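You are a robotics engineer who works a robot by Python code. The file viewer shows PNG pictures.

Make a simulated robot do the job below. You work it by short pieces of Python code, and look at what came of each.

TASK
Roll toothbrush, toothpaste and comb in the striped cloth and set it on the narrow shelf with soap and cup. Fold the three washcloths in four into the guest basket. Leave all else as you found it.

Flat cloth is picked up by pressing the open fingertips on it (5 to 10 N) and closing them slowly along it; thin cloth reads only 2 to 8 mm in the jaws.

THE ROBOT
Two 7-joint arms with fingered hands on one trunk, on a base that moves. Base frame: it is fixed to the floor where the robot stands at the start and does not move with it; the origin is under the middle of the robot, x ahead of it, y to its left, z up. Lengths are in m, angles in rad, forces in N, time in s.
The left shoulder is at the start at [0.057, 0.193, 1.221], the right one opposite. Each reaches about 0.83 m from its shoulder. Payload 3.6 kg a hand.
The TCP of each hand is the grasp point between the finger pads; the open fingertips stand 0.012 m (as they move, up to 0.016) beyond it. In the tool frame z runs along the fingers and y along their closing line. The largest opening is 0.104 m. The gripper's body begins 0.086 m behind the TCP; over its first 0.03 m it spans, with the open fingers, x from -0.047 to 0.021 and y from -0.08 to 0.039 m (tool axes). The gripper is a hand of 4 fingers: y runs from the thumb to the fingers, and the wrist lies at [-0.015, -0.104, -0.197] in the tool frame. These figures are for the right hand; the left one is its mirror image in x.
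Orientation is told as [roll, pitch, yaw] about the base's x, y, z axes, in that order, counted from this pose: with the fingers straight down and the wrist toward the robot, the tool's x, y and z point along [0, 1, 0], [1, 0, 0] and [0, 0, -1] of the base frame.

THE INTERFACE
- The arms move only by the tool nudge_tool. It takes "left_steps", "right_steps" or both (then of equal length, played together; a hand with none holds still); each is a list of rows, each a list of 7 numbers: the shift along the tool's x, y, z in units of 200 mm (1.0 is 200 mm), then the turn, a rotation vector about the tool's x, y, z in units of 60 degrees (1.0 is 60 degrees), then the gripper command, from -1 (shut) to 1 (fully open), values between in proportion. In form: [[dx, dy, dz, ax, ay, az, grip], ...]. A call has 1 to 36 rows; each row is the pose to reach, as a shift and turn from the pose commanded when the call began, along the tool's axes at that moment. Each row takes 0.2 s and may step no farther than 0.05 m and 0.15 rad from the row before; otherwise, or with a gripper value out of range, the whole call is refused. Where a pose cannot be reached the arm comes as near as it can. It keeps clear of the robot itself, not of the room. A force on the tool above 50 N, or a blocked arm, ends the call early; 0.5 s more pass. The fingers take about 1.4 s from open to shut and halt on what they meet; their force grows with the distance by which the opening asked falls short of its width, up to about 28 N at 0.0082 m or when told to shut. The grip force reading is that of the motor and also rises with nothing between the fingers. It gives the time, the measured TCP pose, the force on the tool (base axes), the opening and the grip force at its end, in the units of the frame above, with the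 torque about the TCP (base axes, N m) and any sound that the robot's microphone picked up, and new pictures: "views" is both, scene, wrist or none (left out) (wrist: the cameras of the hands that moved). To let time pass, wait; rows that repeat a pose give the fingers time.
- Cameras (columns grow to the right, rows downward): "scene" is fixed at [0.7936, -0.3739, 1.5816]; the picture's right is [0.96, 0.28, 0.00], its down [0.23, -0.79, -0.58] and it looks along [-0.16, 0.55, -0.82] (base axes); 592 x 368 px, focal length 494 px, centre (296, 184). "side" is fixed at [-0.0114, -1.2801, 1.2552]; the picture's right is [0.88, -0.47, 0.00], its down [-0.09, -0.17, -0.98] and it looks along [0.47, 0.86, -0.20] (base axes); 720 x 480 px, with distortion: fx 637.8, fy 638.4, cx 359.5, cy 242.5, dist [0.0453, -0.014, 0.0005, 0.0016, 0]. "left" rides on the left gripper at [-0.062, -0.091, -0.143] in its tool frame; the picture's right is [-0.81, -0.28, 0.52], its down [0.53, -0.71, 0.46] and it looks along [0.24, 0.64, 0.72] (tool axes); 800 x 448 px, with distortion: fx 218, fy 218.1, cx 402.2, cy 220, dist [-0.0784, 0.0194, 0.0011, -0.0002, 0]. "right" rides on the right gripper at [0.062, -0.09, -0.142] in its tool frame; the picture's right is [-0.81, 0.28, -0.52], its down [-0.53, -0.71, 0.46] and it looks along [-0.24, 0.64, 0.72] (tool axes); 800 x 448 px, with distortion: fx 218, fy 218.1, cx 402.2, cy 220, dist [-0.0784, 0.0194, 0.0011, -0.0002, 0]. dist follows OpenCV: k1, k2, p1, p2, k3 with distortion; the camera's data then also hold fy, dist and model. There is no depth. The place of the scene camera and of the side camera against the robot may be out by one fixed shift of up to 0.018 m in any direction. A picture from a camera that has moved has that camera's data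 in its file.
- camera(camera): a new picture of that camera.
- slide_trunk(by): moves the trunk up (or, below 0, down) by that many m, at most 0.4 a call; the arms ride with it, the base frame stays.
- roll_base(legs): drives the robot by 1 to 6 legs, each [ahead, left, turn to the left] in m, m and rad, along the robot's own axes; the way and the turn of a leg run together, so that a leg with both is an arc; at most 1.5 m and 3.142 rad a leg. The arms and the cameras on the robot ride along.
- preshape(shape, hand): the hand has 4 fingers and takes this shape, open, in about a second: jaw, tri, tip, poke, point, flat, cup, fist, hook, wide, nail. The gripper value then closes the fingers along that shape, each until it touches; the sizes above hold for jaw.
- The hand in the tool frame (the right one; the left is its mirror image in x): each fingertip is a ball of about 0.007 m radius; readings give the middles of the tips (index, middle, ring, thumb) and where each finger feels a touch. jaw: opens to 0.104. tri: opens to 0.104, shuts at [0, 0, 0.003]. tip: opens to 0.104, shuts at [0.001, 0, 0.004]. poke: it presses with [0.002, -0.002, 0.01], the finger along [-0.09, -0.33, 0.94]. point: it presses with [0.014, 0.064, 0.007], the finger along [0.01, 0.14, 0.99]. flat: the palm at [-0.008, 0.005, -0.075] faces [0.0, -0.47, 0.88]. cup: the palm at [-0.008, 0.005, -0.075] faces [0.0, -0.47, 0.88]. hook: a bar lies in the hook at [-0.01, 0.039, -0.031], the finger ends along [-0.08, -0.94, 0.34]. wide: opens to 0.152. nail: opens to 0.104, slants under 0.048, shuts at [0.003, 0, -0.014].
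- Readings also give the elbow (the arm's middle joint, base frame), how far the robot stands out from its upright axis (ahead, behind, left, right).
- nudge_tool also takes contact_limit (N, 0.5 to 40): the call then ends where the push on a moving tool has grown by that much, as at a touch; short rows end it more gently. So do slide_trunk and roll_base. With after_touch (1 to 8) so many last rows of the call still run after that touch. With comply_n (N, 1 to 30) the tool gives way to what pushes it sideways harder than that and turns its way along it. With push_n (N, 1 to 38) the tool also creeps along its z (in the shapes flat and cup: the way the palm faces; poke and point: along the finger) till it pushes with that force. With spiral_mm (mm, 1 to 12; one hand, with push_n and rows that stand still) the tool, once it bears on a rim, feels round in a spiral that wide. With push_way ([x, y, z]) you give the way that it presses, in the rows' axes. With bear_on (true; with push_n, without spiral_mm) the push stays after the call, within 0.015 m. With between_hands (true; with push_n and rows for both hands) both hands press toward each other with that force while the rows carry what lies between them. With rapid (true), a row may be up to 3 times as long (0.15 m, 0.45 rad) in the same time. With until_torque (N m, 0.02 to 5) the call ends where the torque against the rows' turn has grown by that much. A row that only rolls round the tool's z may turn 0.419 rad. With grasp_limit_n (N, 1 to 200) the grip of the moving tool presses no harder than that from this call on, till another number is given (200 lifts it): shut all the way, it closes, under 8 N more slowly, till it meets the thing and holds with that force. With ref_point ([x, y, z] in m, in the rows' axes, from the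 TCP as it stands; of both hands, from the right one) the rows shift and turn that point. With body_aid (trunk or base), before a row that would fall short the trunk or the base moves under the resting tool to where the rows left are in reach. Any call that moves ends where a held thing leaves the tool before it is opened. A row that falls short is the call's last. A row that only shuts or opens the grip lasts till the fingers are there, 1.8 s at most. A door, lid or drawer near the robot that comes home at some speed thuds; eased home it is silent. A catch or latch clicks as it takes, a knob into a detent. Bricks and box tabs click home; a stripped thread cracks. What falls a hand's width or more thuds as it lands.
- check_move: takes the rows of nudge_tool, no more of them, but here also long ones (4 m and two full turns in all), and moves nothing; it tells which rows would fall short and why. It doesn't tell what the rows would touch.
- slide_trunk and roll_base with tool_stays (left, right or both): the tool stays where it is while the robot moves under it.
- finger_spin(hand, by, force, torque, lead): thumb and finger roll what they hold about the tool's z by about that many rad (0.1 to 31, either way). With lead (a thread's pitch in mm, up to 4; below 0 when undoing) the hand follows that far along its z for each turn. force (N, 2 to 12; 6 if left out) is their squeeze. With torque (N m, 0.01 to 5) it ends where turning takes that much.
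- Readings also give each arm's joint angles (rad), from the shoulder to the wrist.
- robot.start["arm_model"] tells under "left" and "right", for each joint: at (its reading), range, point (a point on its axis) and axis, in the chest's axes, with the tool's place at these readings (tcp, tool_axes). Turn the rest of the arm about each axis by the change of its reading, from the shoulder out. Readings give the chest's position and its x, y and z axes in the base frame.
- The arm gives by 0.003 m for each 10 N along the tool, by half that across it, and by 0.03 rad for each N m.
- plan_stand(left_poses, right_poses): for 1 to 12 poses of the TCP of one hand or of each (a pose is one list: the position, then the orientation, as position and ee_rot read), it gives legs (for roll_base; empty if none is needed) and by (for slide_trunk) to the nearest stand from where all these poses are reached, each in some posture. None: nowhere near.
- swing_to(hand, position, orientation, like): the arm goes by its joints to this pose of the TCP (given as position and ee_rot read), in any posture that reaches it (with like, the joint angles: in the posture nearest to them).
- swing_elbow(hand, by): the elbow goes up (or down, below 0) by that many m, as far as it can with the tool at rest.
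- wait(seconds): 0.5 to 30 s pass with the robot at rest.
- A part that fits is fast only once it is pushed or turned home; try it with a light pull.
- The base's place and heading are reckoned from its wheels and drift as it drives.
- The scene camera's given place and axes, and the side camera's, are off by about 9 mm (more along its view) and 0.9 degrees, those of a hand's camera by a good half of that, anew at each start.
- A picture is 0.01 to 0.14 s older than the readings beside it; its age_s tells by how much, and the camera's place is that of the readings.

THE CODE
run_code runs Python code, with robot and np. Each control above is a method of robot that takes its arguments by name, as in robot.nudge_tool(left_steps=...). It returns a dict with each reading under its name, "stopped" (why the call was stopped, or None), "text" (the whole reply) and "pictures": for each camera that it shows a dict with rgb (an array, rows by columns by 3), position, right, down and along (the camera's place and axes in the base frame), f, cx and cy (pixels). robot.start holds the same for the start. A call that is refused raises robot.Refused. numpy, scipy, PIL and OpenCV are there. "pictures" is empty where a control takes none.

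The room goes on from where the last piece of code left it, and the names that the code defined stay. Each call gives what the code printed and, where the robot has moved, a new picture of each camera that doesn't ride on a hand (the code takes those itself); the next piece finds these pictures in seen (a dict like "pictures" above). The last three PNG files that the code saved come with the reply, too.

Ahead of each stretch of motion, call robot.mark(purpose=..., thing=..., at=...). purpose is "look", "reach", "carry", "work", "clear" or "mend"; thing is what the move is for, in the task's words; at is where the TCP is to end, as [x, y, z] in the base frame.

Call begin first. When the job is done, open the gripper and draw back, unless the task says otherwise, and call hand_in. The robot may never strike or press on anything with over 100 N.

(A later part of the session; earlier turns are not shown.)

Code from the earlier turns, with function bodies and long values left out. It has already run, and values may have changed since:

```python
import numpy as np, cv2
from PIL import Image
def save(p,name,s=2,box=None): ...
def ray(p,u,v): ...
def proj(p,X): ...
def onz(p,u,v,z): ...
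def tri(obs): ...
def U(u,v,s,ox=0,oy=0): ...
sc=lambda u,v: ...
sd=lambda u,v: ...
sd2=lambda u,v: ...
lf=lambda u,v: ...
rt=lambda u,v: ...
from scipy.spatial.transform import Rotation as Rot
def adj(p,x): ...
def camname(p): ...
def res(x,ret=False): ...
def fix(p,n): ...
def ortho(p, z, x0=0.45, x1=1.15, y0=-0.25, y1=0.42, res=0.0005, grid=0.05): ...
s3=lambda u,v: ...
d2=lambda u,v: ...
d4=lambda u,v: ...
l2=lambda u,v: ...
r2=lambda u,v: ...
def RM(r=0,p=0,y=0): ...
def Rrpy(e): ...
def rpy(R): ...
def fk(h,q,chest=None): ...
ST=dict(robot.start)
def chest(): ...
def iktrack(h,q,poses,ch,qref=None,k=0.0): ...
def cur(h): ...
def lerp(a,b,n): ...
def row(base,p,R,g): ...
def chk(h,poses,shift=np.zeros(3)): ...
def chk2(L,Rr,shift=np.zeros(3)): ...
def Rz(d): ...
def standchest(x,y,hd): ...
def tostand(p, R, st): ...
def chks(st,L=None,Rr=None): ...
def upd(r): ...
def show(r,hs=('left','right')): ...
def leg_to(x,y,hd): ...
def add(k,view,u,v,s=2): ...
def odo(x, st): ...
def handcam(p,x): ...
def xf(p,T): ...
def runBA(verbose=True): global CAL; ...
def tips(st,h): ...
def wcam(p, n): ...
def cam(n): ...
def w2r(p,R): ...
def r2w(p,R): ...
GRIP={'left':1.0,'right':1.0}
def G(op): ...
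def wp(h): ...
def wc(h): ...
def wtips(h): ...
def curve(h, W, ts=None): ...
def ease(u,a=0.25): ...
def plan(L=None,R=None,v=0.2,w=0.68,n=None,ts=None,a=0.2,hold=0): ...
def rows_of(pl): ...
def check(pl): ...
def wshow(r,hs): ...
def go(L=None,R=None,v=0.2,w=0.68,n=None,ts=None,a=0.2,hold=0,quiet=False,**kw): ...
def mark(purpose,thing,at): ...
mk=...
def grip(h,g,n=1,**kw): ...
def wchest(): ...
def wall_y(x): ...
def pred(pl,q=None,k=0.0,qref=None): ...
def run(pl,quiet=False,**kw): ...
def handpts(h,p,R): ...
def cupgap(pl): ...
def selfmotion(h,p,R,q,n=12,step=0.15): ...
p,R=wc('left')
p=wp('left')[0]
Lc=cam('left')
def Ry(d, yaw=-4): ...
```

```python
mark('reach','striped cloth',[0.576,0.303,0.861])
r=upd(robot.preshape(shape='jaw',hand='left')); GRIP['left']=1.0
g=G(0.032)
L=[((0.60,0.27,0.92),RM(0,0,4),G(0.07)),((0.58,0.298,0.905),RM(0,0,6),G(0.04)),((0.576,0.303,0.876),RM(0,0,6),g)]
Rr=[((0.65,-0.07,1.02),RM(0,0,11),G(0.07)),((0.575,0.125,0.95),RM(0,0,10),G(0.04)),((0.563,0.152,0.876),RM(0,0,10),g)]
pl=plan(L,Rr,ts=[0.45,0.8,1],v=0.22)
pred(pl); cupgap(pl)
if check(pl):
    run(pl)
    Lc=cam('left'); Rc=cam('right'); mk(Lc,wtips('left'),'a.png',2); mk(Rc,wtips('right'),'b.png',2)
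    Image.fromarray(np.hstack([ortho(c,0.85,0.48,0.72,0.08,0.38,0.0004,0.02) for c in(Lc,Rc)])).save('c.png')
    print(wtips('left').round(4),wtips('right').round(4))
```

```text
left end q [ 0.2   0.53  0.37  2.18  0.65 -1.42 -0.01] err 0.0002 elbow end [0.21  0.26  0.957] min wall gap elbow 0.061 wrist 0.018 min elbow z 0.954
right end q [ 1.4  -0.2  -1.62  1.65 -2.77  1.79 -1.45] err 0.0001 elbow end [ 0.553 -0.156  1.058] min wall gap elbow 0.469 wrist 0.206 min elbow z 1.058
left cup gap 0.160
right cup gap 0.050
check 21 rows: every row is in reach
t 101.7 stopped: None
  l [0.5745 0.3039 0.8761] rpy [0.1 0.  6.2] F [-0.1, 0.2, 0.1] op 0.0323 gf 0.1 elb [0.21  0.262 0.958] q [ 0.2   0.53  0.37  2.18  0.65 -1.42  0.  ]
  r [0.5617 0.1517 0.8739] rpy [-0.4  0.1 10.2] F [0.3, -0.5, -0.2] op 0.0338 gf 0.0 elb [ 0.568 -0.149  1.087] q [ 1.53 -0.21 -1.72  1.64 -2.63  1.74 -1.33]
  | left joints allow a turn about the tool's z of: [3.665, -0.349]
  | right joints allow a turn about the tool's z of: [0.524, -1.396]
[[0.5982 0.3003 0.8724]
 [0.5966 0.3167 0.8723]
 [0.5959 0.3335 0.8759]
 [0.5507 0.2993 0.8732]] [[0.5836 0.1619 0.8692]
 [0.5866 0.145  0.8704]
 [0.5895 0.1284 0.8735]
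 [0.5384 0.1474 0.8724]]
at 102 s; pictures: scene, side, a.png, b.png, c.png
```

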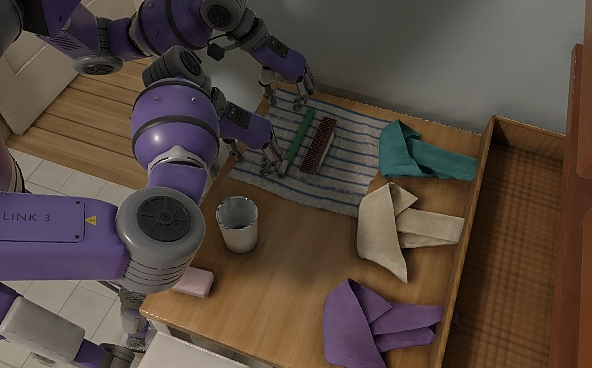

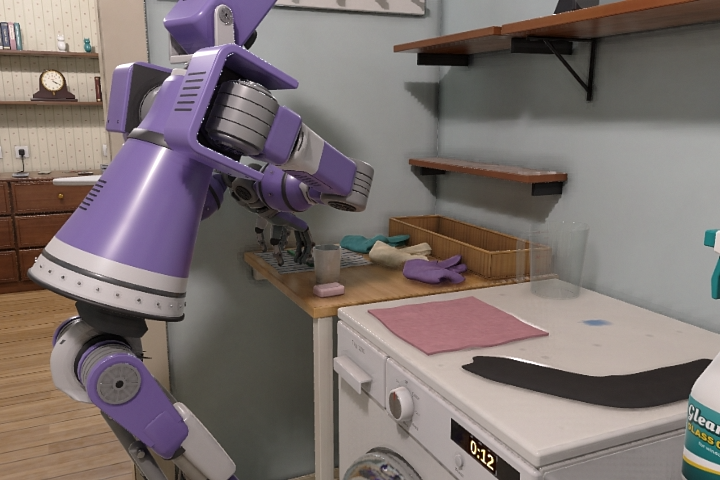

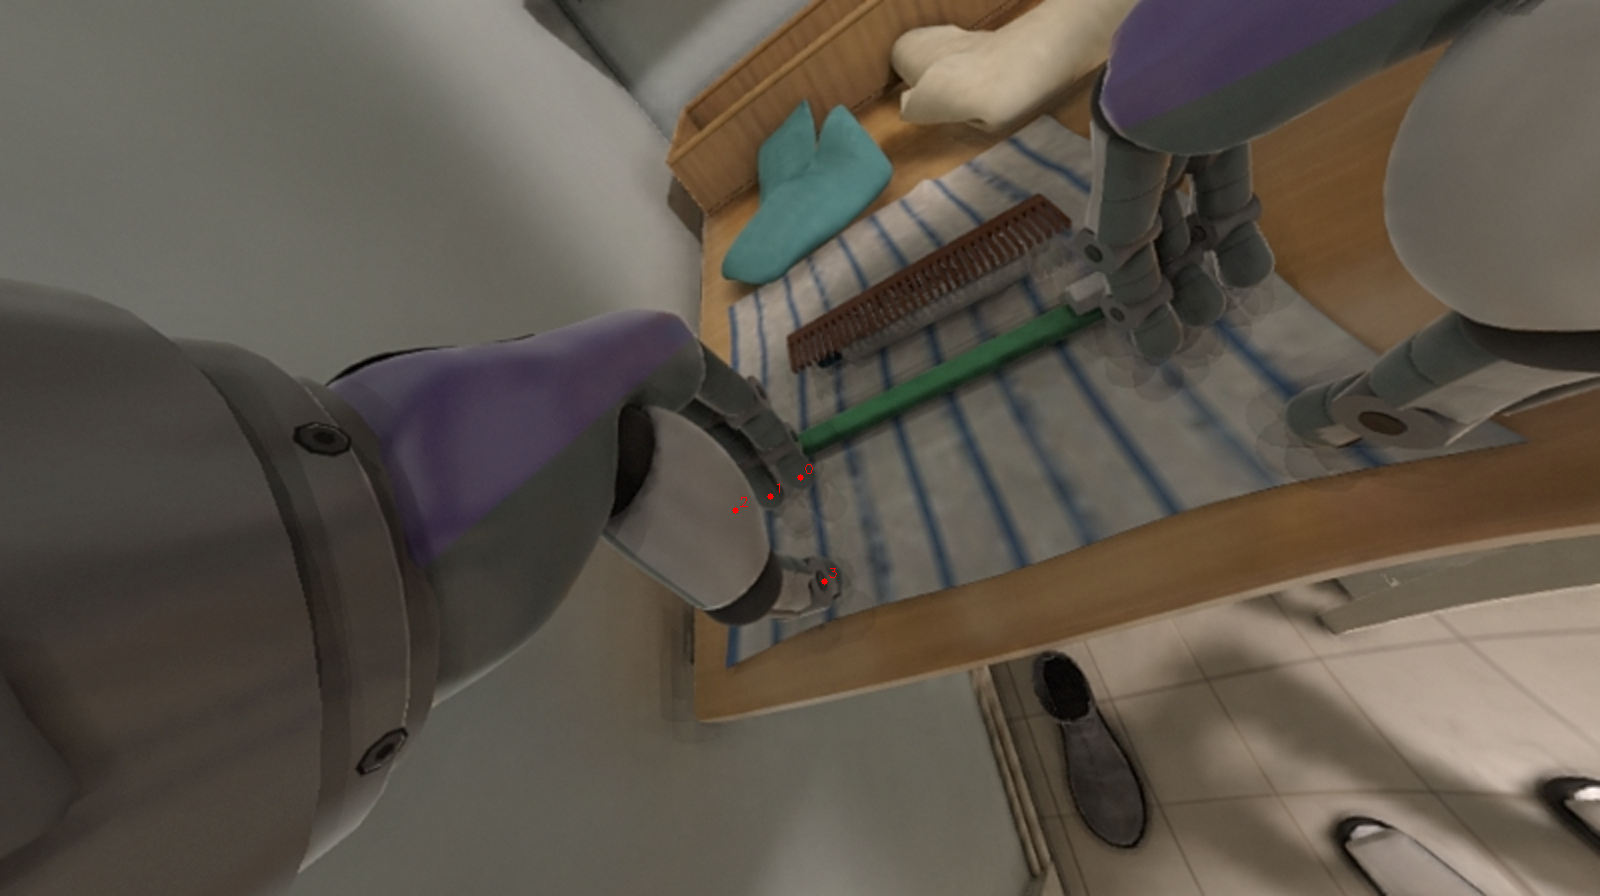

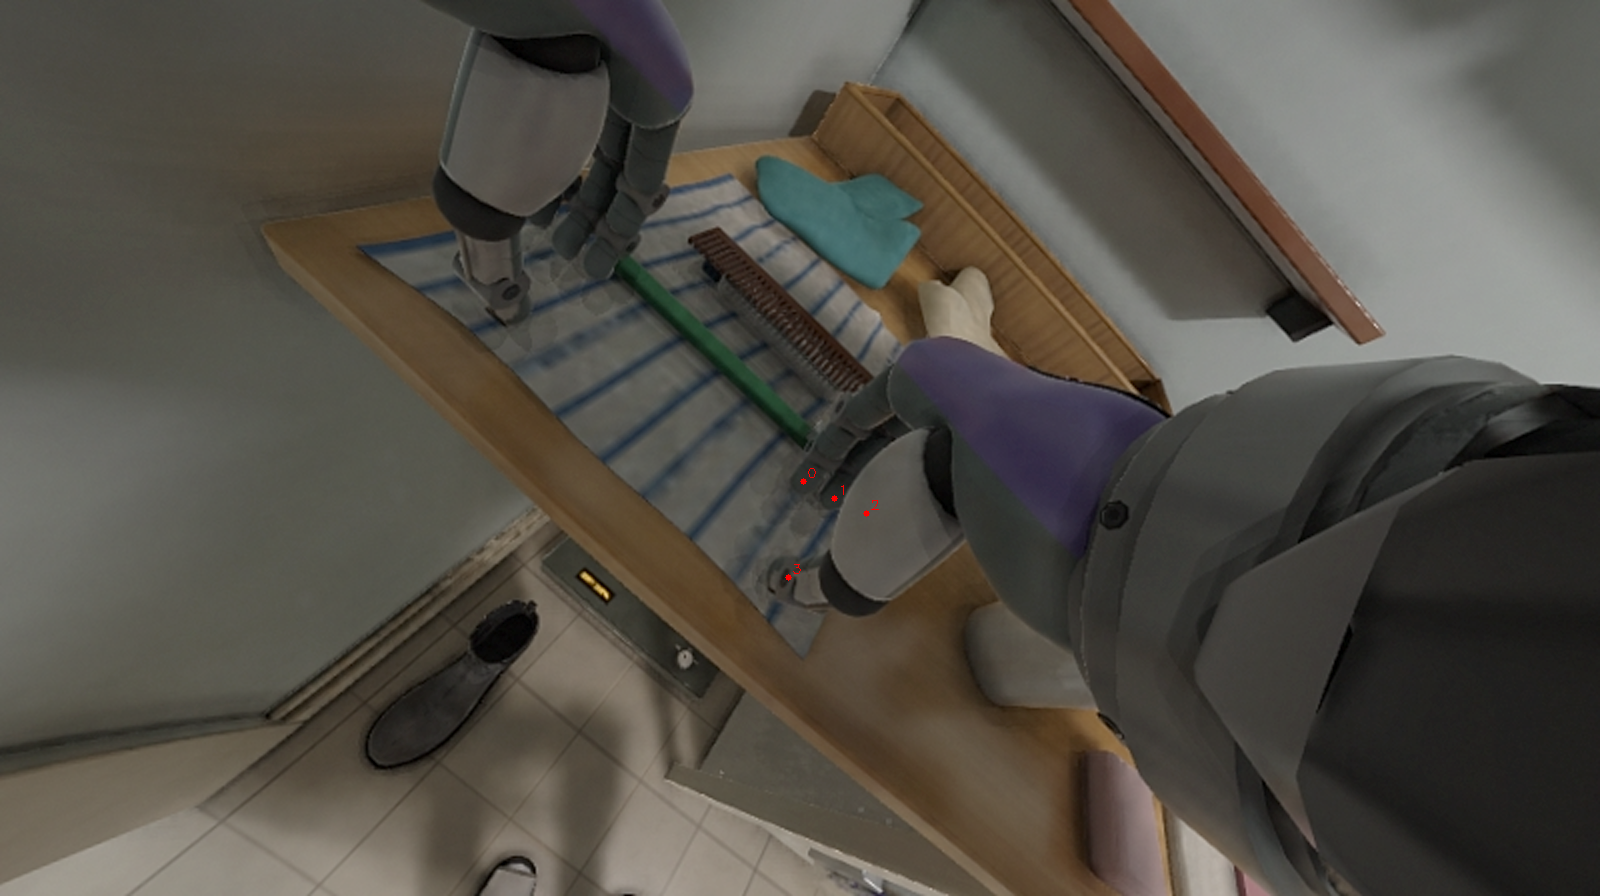

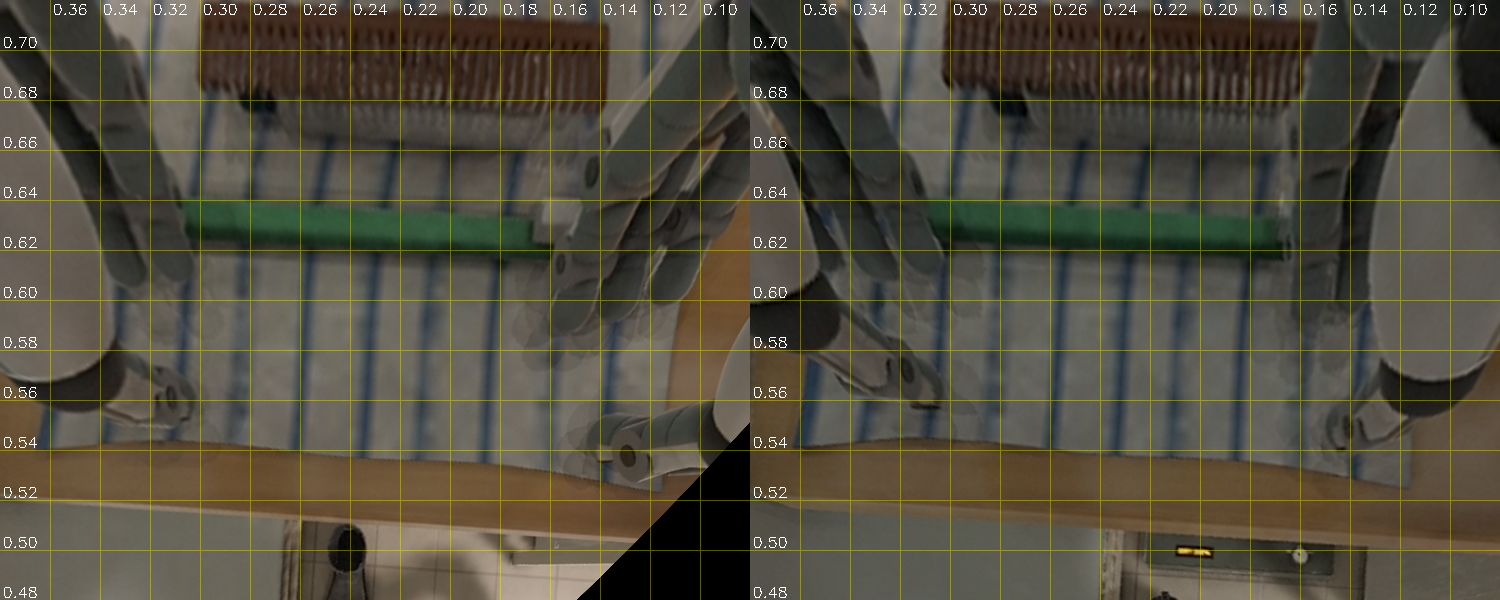

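```python
def pinch(hs,op0,push=6,n=7,limit=15,shift=None,pre=3):
    pl={}
    for h in hs:
        p,R=wc(h); sh=np.zeros(3) if shift is None else np.array(shift[h])
        pl[h]=[(p,R,G(op0))]*pre+[(p+sh*s,R,G(op0*(1-s))) for s in np.arange(1,n+1)/n]+[(p+sh,R,-1)]*2
    return run(pl,push_n=push,grasp_limit_n=limit)
go(L=[((0.576,0.303,0.862),None)],R=[((0.564,0.152,0.862),None)],v=0.05)
mark('work','striped cloth',[0.69,0.295,0.885])
r=pinch(['left','right'],0.032)
Lc=cam('left'); Rc=cam('right'); mk(Lc,wtips('left'),'a.png',3,(300,60,800,400)); mk(Rc,wtips('right'),'b.png',3,(100,60,560,400))
```

```text
t 102.6 stopped: None
  l [0.5771 0.3036 0.8615] rpy [0.2 0.  6.2] F [-1.3, 0.1, 0.9] op 0.0323 gf 0.1 elb [0.204 0.257 0.957] q [ 0.19  0.52  0.35  2.15  0.63 -1.38 -0.02]
  r [0.5645 0.1524 0.8627] rpy [-0.2  0.  10.2] F [0.2, 0.1, 0.9] op 0.0337 gf 0.1 elb [ 0.564 -0.152  1.085] q [ 1.52 -0.21 -1.74  1.61 -2.64  1.7  -1.32]
  | left joints allow a turn about the tool's z of: [3.491, -0.349]
  | right joints allow a turn about the tool's z of: [0.524, -1.396]
t 105.4 stopped: stopped in row 8 (right hand): the held thing left the tool; the commanded pose is now the measured one
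  l [0.5765 0.3035 0.8603] rpy [ 0.2 -0.3  6.2] F [2.2, 3.1, 4.7] op 0.0097 gf 15.0 elb [0.204 0.256 0.954] q [ 0.18  0.51  0.35  2.15  0.63 -1.36 -0.02]
  r [0.5622 0.1516 0.8603] rpy [-0.2  0.  10.2] F [0.5, 0.6, 1.4] op 0.0107 gf 15.1 elb [ 0.564 -0.152  1.085] q [ 1.52 -0.21 -1.75  1.61 -2.64  1.7  -1.32]
  | left_mean force: [0.15, 0.07, 4.55]
  | right_mean force: [0.39, -0.15, 4.93]
  | left joints allow a turn about the tool's z of: [3.665, -0.349]
  | right joints allow a turn about the tool's z of: [0.524, -1.396]
  | stopped in row 8 (right hand): the held thing left the tool; the commanded pose is now the measured one
at 106 s; pictures: scene, side, a.png, b.png
```

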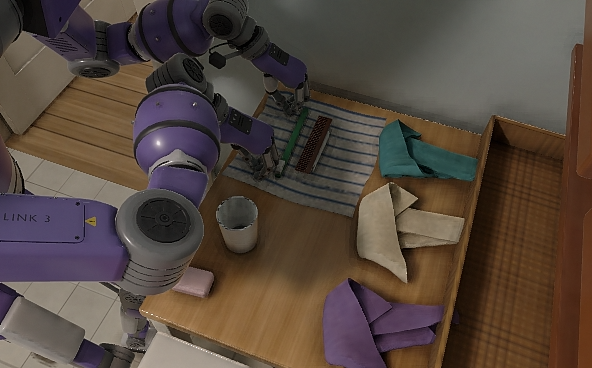

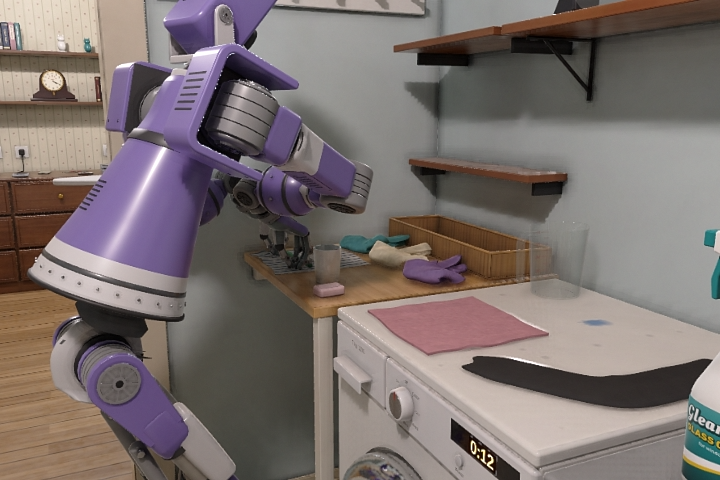

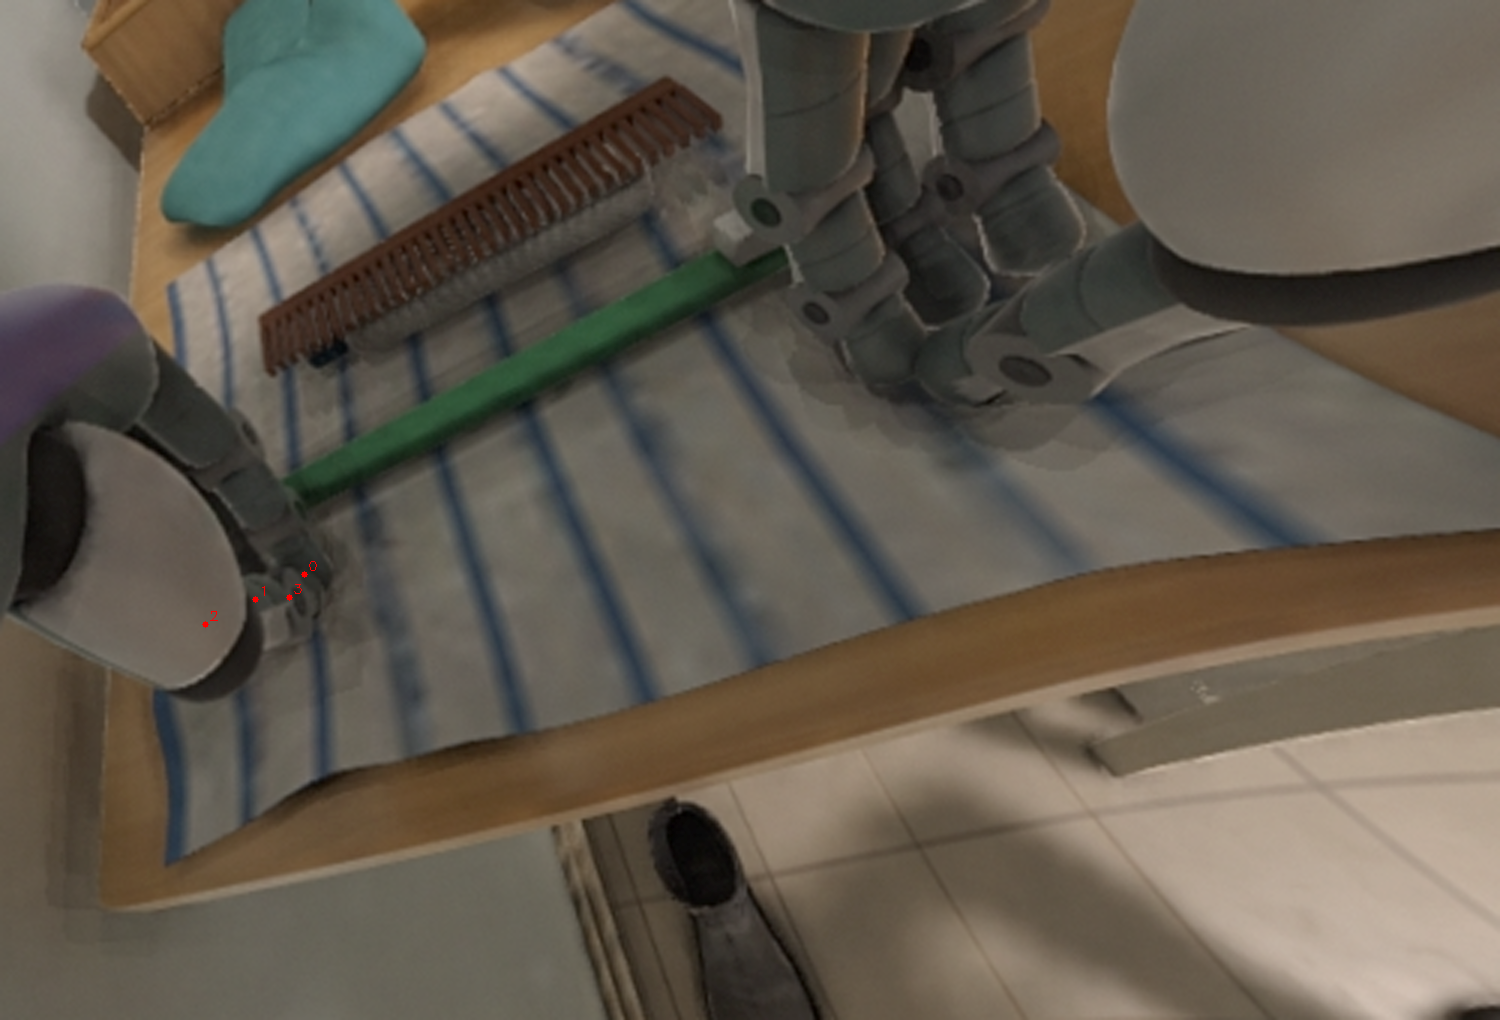

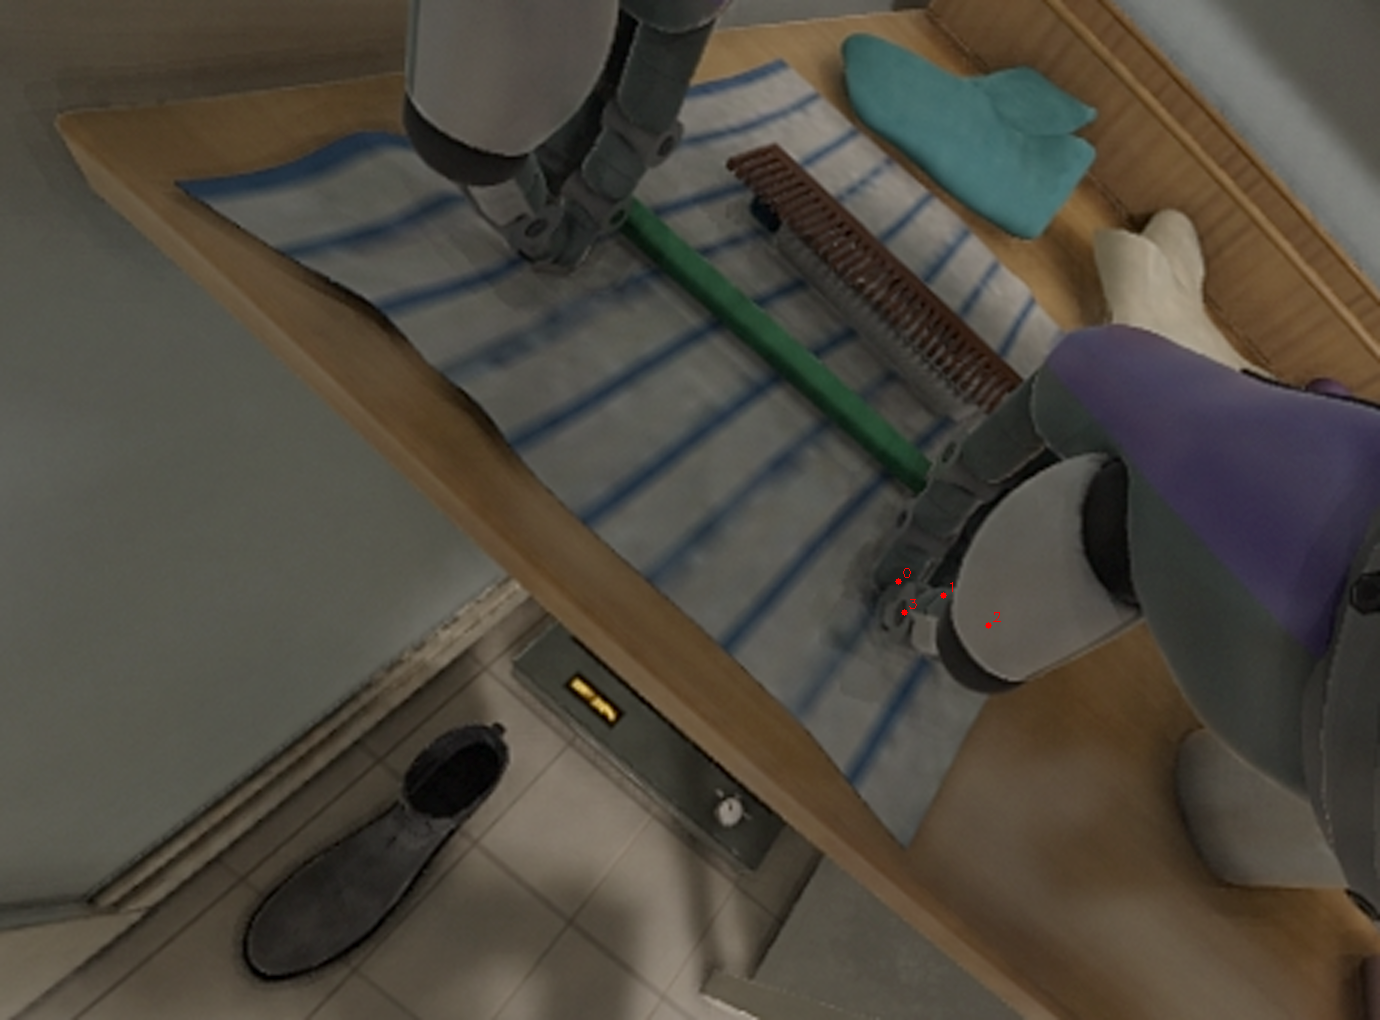

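```python
print(ST['left_opening'],ST['right_opening'],wtips('left').round(4),wtips('right').round(4))
ex=Rz(-4)@np.array([1,0,0.]); ey=Rz(-4)@np.array([0,1,0.])
pl=plan(L=[(wc('left')[0]-0.05*ex,None)],R=[(wc('right')[0]-0.05*ex,None)],v=0.05); pred(pl); check(pl)
def predst(st,L,Rr,n=8):
    cp,cR=wchest(); x,y,h=ST['robot x, y, heading']; Rn=Rz(st[2]-np.degrees(h)); ch=(Rn@(cp-[x,y,0])+[st[0],st[1],0],Rn@cR)
    for hd,W in(('left',L),('right',Rr)):
        if not W: continue
        q=np.array(ST[hd+'_joint angles']); a=fk(hd,q,ch)[:2]
        for b in W:
            b=(np.array(b[0],float),b[1]); o=iktrack(hd,q,lerp(a,b,n),ch); q=o[-1][0]; a=b; E=o[-1][2][3]
            print('  ',hd[0],b[0].round(3),q.round(2),'err %.3f'%o[-1][1],'elb',E.round(2),'gap %.3f'%(wall_y(E[0])-E[1]-0.07))
for st in[(0.13,-0.04,12),(0.10,-0.03,12)]:
    for yr in(10,25):
        L=[((0.525,0.307,0.89),RM(0,0,6)),((0.475,0.30,0.85),Ry(-40)@RM(0,0,6)),((0.50,0.30,0.86),Ry(-40)@RM(0,0,6)),((0.57,0.30,0.93),RM(0,0,6)),((0.66,0.293,0.885),Ry(30)@RM(0,0,6))]
        Rr=[((p[0]-0.012,p[1]-0.155,p[2]),R@RM(0,0,6).T@RM(0,0,yr)) for p,R in L]
        print(st,yr,chks(st,L,Rr))
        if yr==10: predst(st,L,Rr)
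```

```text
0.0097 0.0107 [[0.585  0.2989 0.8585]
 [0.5846 0.3153 0.8586]
 [0.5831 0.3316 0.8607]
 [0.5784 0.303  0.8621]] [[0.5688 0.1582 0.8584]
 [0.5758 0.1435 0.858 ]
 [0.5763 0.1272 0.8604]
 [0.56   0.1526 0.8608]]
left end q [-0.    0.48  0.49  2.25  0.7  -1.33 -0.07] err 0.0002 elbow end [0.155 0.242 0.963] min wall gap elbow 0.084 wrist 0.018 min elbow z 0.955
right end q [ 1.47 -0.28 -1.79  1.67 -2.66  1.81 -1.24] err 0.0001 elbow end [ 0.55  -0.132  1.074] min wall gap elbow 0.446 wrist 0.206 min elbow z 1.074
check 7 rows: every row is in reach
(0.13, -0.04, 12) 10 right hand would fall short: row 2, 3 (row 2: joint 2, 6 at its end (1 is at the shoulder); short by 0.01 m and 0.105 rad; another posture of the arm reaches the last pose; with body_aid the robot looks for a place from which the rows are in reach)
   l [0.525 0.307 0.89 ] [ 0.48  0.45  0.04  2.15  0.47 -1.53  0.12] err 0.000 elb [0.17 0.31 0.94] gap 0.035
   l [0.475 0.3   0.85 ] [-0.21  0.45  0.16  2.12  0.85 -0.19 -0.29] err 0.000 elb [-0.01  0.27  0.98] gap 0.087
   l [0.5  0.3  0.86] [-0.11  0.39  0.17  2.11  0.81 -0.3  -0.28] err 0.000 elb [0.01 0.26 0.96] gap 0.095
   l [0.57 0.3  0.93] [ 0.7   0.38 -0.01  2.06  0.42 -1.67  0.1 ] err 0.000 elb [0.23 0.3  0.95] gap 0.039
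   l [0.66  0.293 0.885] [ 1.28  0.21 -0.32  1.08  0.3  -1.76  0.02] err 0.000 elb [0.39 0.27 1.05] gap 0.057
   r [0.513 0.152 0.89 ] [ 1.6   0.08 -1.68  1.87 -2.59  1.73 -1.33] err 0.000 elb [ 0.52 -0.15  1.1 ] gap 0.468
   r [0.463 0.145 0.85 ] [ 1.72 -0.4  -2.41  1.73 -2.71  2.01 -0.72] err 0.029 elb [ 0.46 -0.02  1.13] gap 0.343
   r [0.488 0.145 0.86 ] [ 1.77 -0.4  -2.41  1.74 -2.67  2.01 -0.71] err 0.014 elb [ 0.47 -0.02  1.14] gap 0.342
   r [0.558 0.145 0.93 ] [ 2.05  0.08 -1.94  1.85 -2.24  1.41 -1.16] err 0.000 elb [ 0.54 -0.15  1.23] gap 0.461
   r [0.648 0.138 0.885] [ 1.86  0.11 -1.79  1.1  -1.64  1.14 -2.03] err 0.000 elb [ 0.54 -0.15  1.18] gap 0.470
(0.13, -0.04, 12) 25 every row is in reach
(0.1, -0.03, 12) 10 every row is in reach
   l [0.525 0.307 0.89 ] [ 0.57  0.42 -0.03  2.07  0.42 -1.53  0.13] err 0.000 elb [0.17 0.31 0.94] gap 0.030
   l [0.475 0.3   0.85 ] [-0.1   0.41  0.11  2.09  0.68 -0.25 -0.17] err 0.000 elb [-0.02  0.27  0.96] gap 0.084
   l [0.5  0.3  0.86] [-0.01  0.37  0.1   2.07  0.65 -0.34 -0.16] err 0.000 elb [0.01 0.26 0.94] gap 0.087
   l [0.57 0.3  0.93] [ 0.78  0.35 -0.07  1.97  0.38 -1.64  0.11] err 0.000 elb [0.23 0.3  0.96] gap 0.035
   l [0.66  0.293 0.885] [ 1.4   0.14 -0.34  0.84  0.28 -1.65  0.01] err 0.000 elb [0.38 0.26 1.07] gap 0.064
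   r [0.513 0.152 0.89 ] [ 1.62  0.14 -1.67  1.84 -2.58  1.65 -1.39] err 0.000 elb [ 0.49 -0.16  1.11] gap 0.477
   r [0.463 0.145 0.85 ] [ 1.76 -0.4  -2.45  1.73 -2.67  2.01 -0.67] err 0.010 elb [ 0.43 -0.01  1.14] gap 0.335
   r [0.488 0.145 0.86 ] [ 1.81 -0.39 -2.44  1.74 -2.66  1.99 -0.68] err 0.000 elb [ 0.44 -0.01  1.15] gap 0.337
   r [0.558 0.145 0.93 ] [ 2.12  0.1  -2.02  1.8  -2.19  1.28 -1.19] err 0.000 elb [ 0.51 -0.14  1.25] gap 0.461
   r [0.648 0.138 0.885] [ 1.88  0.08 -1.85  0.95 -1.52  1.11 -2.17] err 0.000 elb [ 0.51 -0.13  1.18] gap 0.452
(0.1, -0.03, 12) 25 every row is in reach
at 107 s; pictures: scene, side
```

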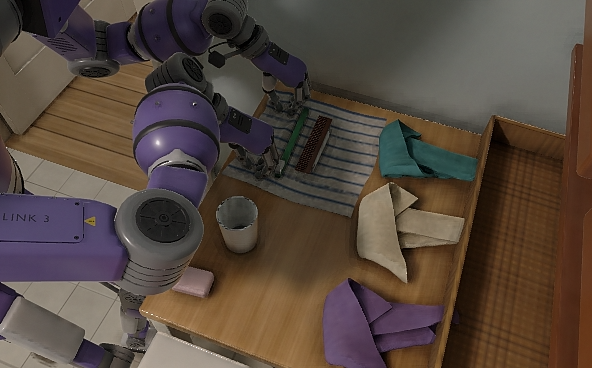

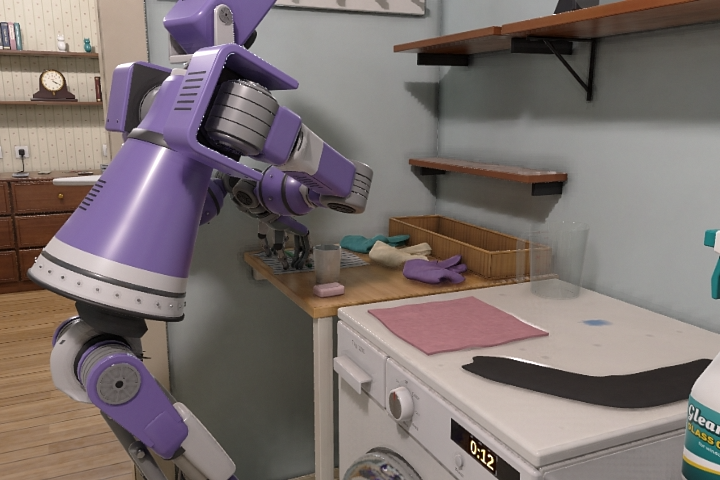

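```python
mark('work','striped cloth',wc('left')[0]-0.05*ex)
GRIP['left']=GRIP['right']=G(0.008)
pl=plan(L=[(wc('left')[0]-0.05*ex,None,G(0.008))],R=[(wc('right')[0]-0.05*ex,None,G(0.008))],v=0.035)
r=run(pl,push_n=4)
Lc=cam('left'); Rc=cam('right'); mk(Lc,wtips('left'),'a.png',3,(300,60,800,448)); mk(Rc,wtips('right'),'b.png',3,(100,60,560,448))
Image.fromarray(np.hstack([ortho(c,0.85,0.44,0.72,0.08,0.38,0.0004,0.02) for c in(Lc,Rc)])).save('c.png')
```

```text
t 109.0 stopped: None
  l [0.5276 0.3071 0.8621] rpy [ 0.2 -0.5  6.3] F [0.0, 0.7, 3.5] op 0.0086 gf 0.0 elb [0.153 0.243 0.963] q [ 0.    0.49  0.49  2.26  0.71 -1.33 -0.06]
  r [0.5128 0.1556 0.8604] rpy [-0.2  0.  10.2] F [2.0, 0.2, 4.2] op 0.0065 gf 3.0 elb [ 0.551 -0.133  1.075] q [ 1.48 -0.28 -1.79  1.66 -2.65  1.8  -1.23]
  | right_touch: [[0.0072, 0.0049, 0.0069], -, -, -]
  | left joints allow a turn about the tool's z of: [3.665, -0.349]
  | right joints allow a turn about the tool's z of: [0.349, -1.571]
at 109 s; pictures: scene, side, a.png, b.png, c.png
```

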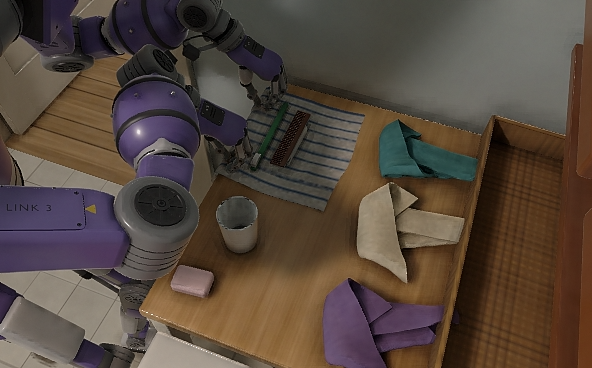

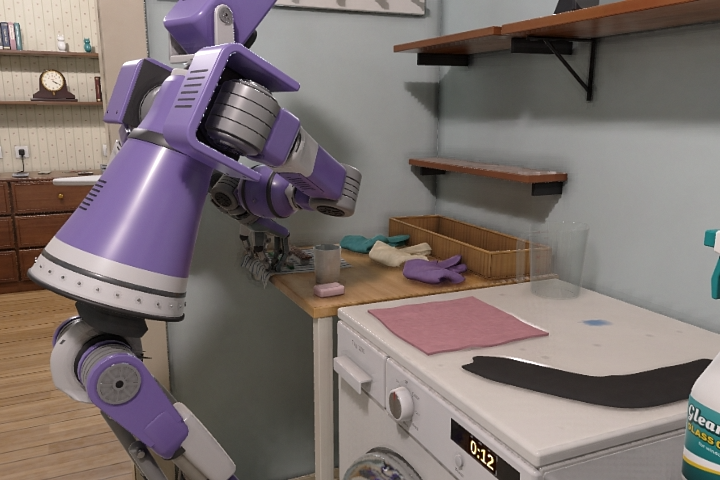

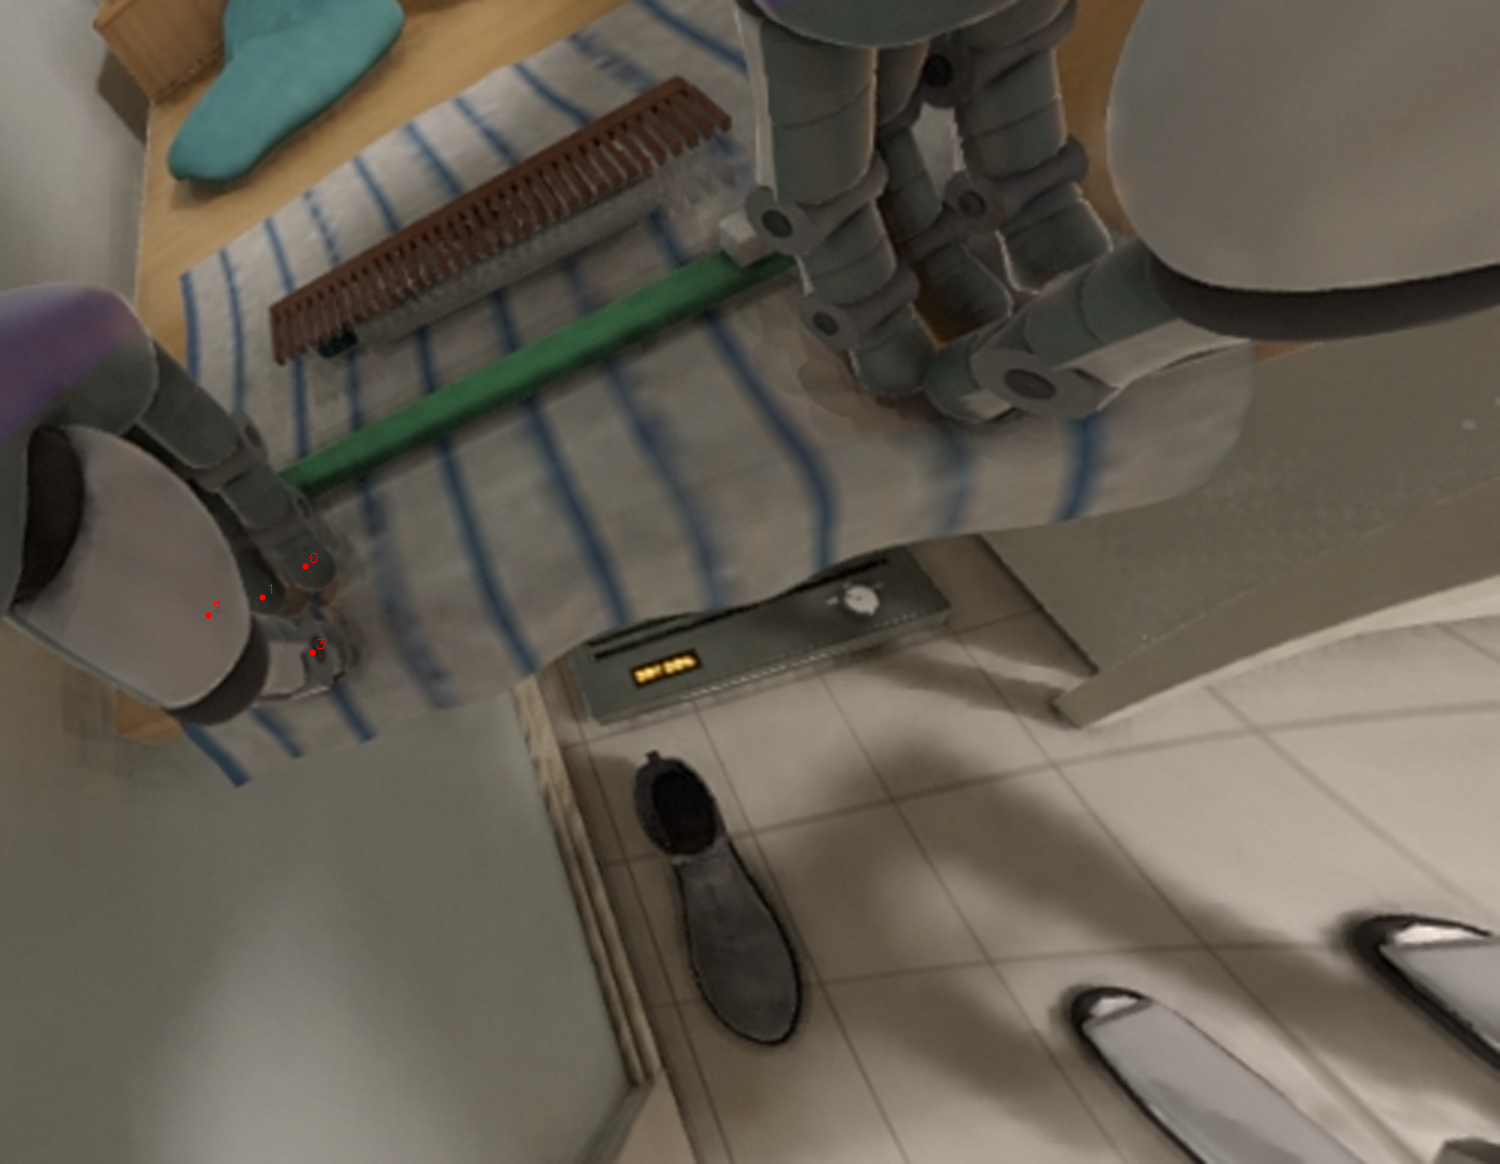

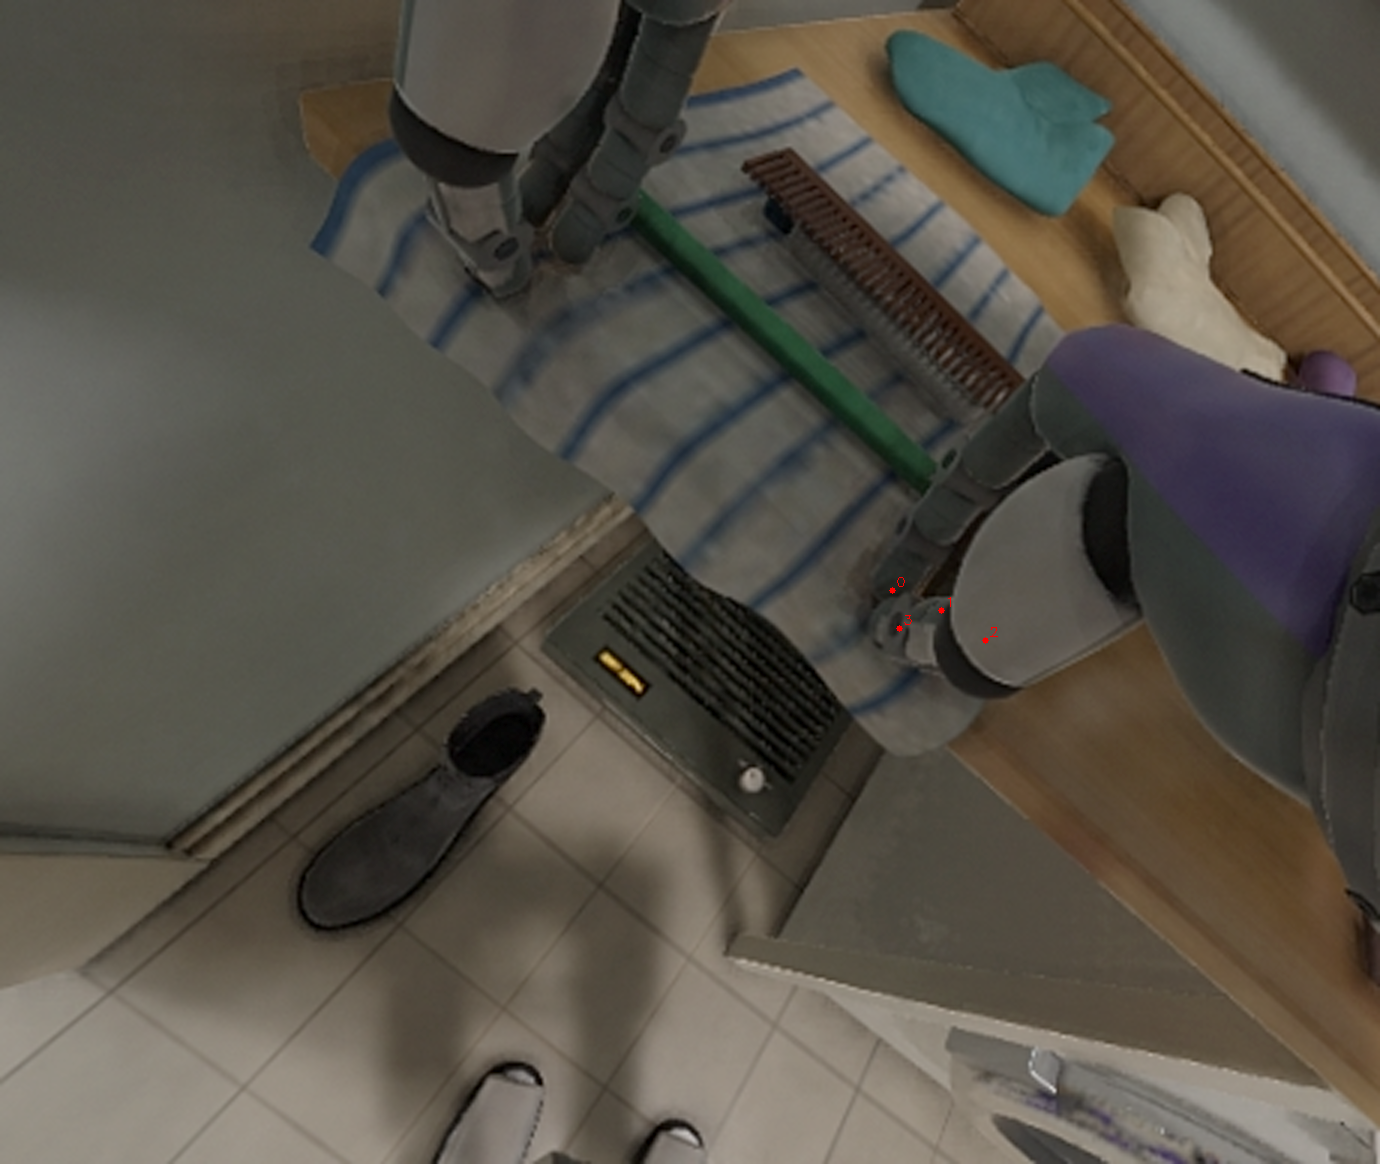

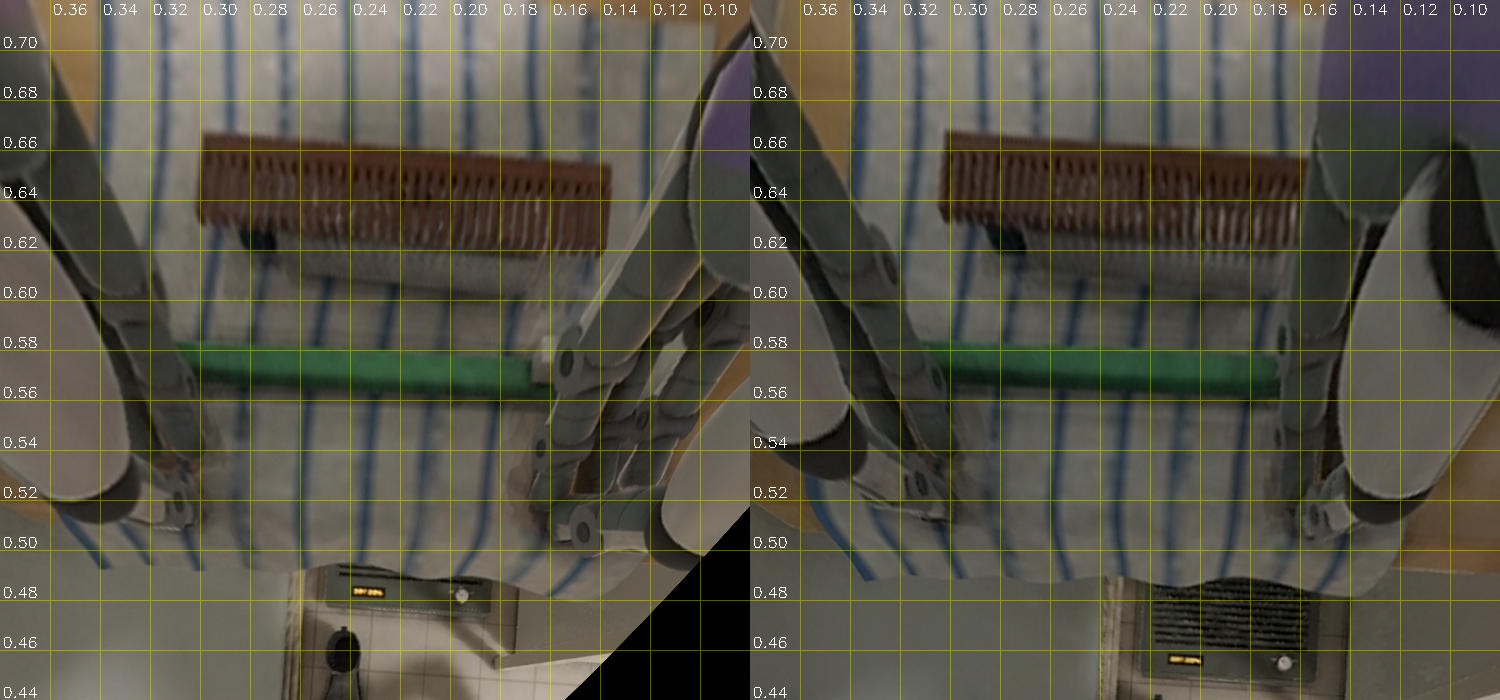

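```python
Lp=[(238,785),(295,757),(367,741),(442,706),(530,673),(625,622),(715,605),(827,563),(950,535),(1072,520)]
Rp=[(314,250),(385,294),(437,346),(500,398),(566,457),(637,507),(690,567),(757,609),(815,667),(852,712)]
def tabx(y): return 0.4876+(y+0.1592)*(0.5249-0.4876)/(0.3816+0.1592)
for a,b in zip(Lp,Rp):
    X,e=tri([(Lc,)+U(*a,3,300,60),(Rc,)+U(*b,3,100,60)]); print(X.round(4),e,'out %.3f down %.3f'%(tabx(X[1])-X[0],0.849-X[2]))
mk(cam('side'),None,'a.png',10,(220,220,360,310))
```

```text
[0.5048 0.3626 0.8147] [1.3, 1.3] out 0.019 down 0.034
[0.5046 0.335  0.8224] [2.0, 2.0] out 0.017 down 0.027
[0.4995 0.3088 0.8285] [1.6, 1.6] out 0.020 down 0.021
[0.5025 0.2874 0.8233] [1.0, 1.0] out 0.016 down 0.026
[0.5034 0.2624 0.8197] [1.0, 1.0] out 0.013 down 0.029
[0.5044 0.2354 0.8234] [0.0, 0.0] out 0.010 down 0.026
[0.5039 0.2127 0.8137] [1.3, 1.3] out 0.009 down 0.035
[0.4978 0.1895 0.8312] [2.0, 2.0] out 0.014 down 0.018
[0.4939 0.1662 0.8317] [2.9, 2.9] out 0.016 down 0.017
[0.486  0.1521 0.8398] [3.1, 3.1] out 0.023 down 0.009
at 111 s; pictures: a.png
```

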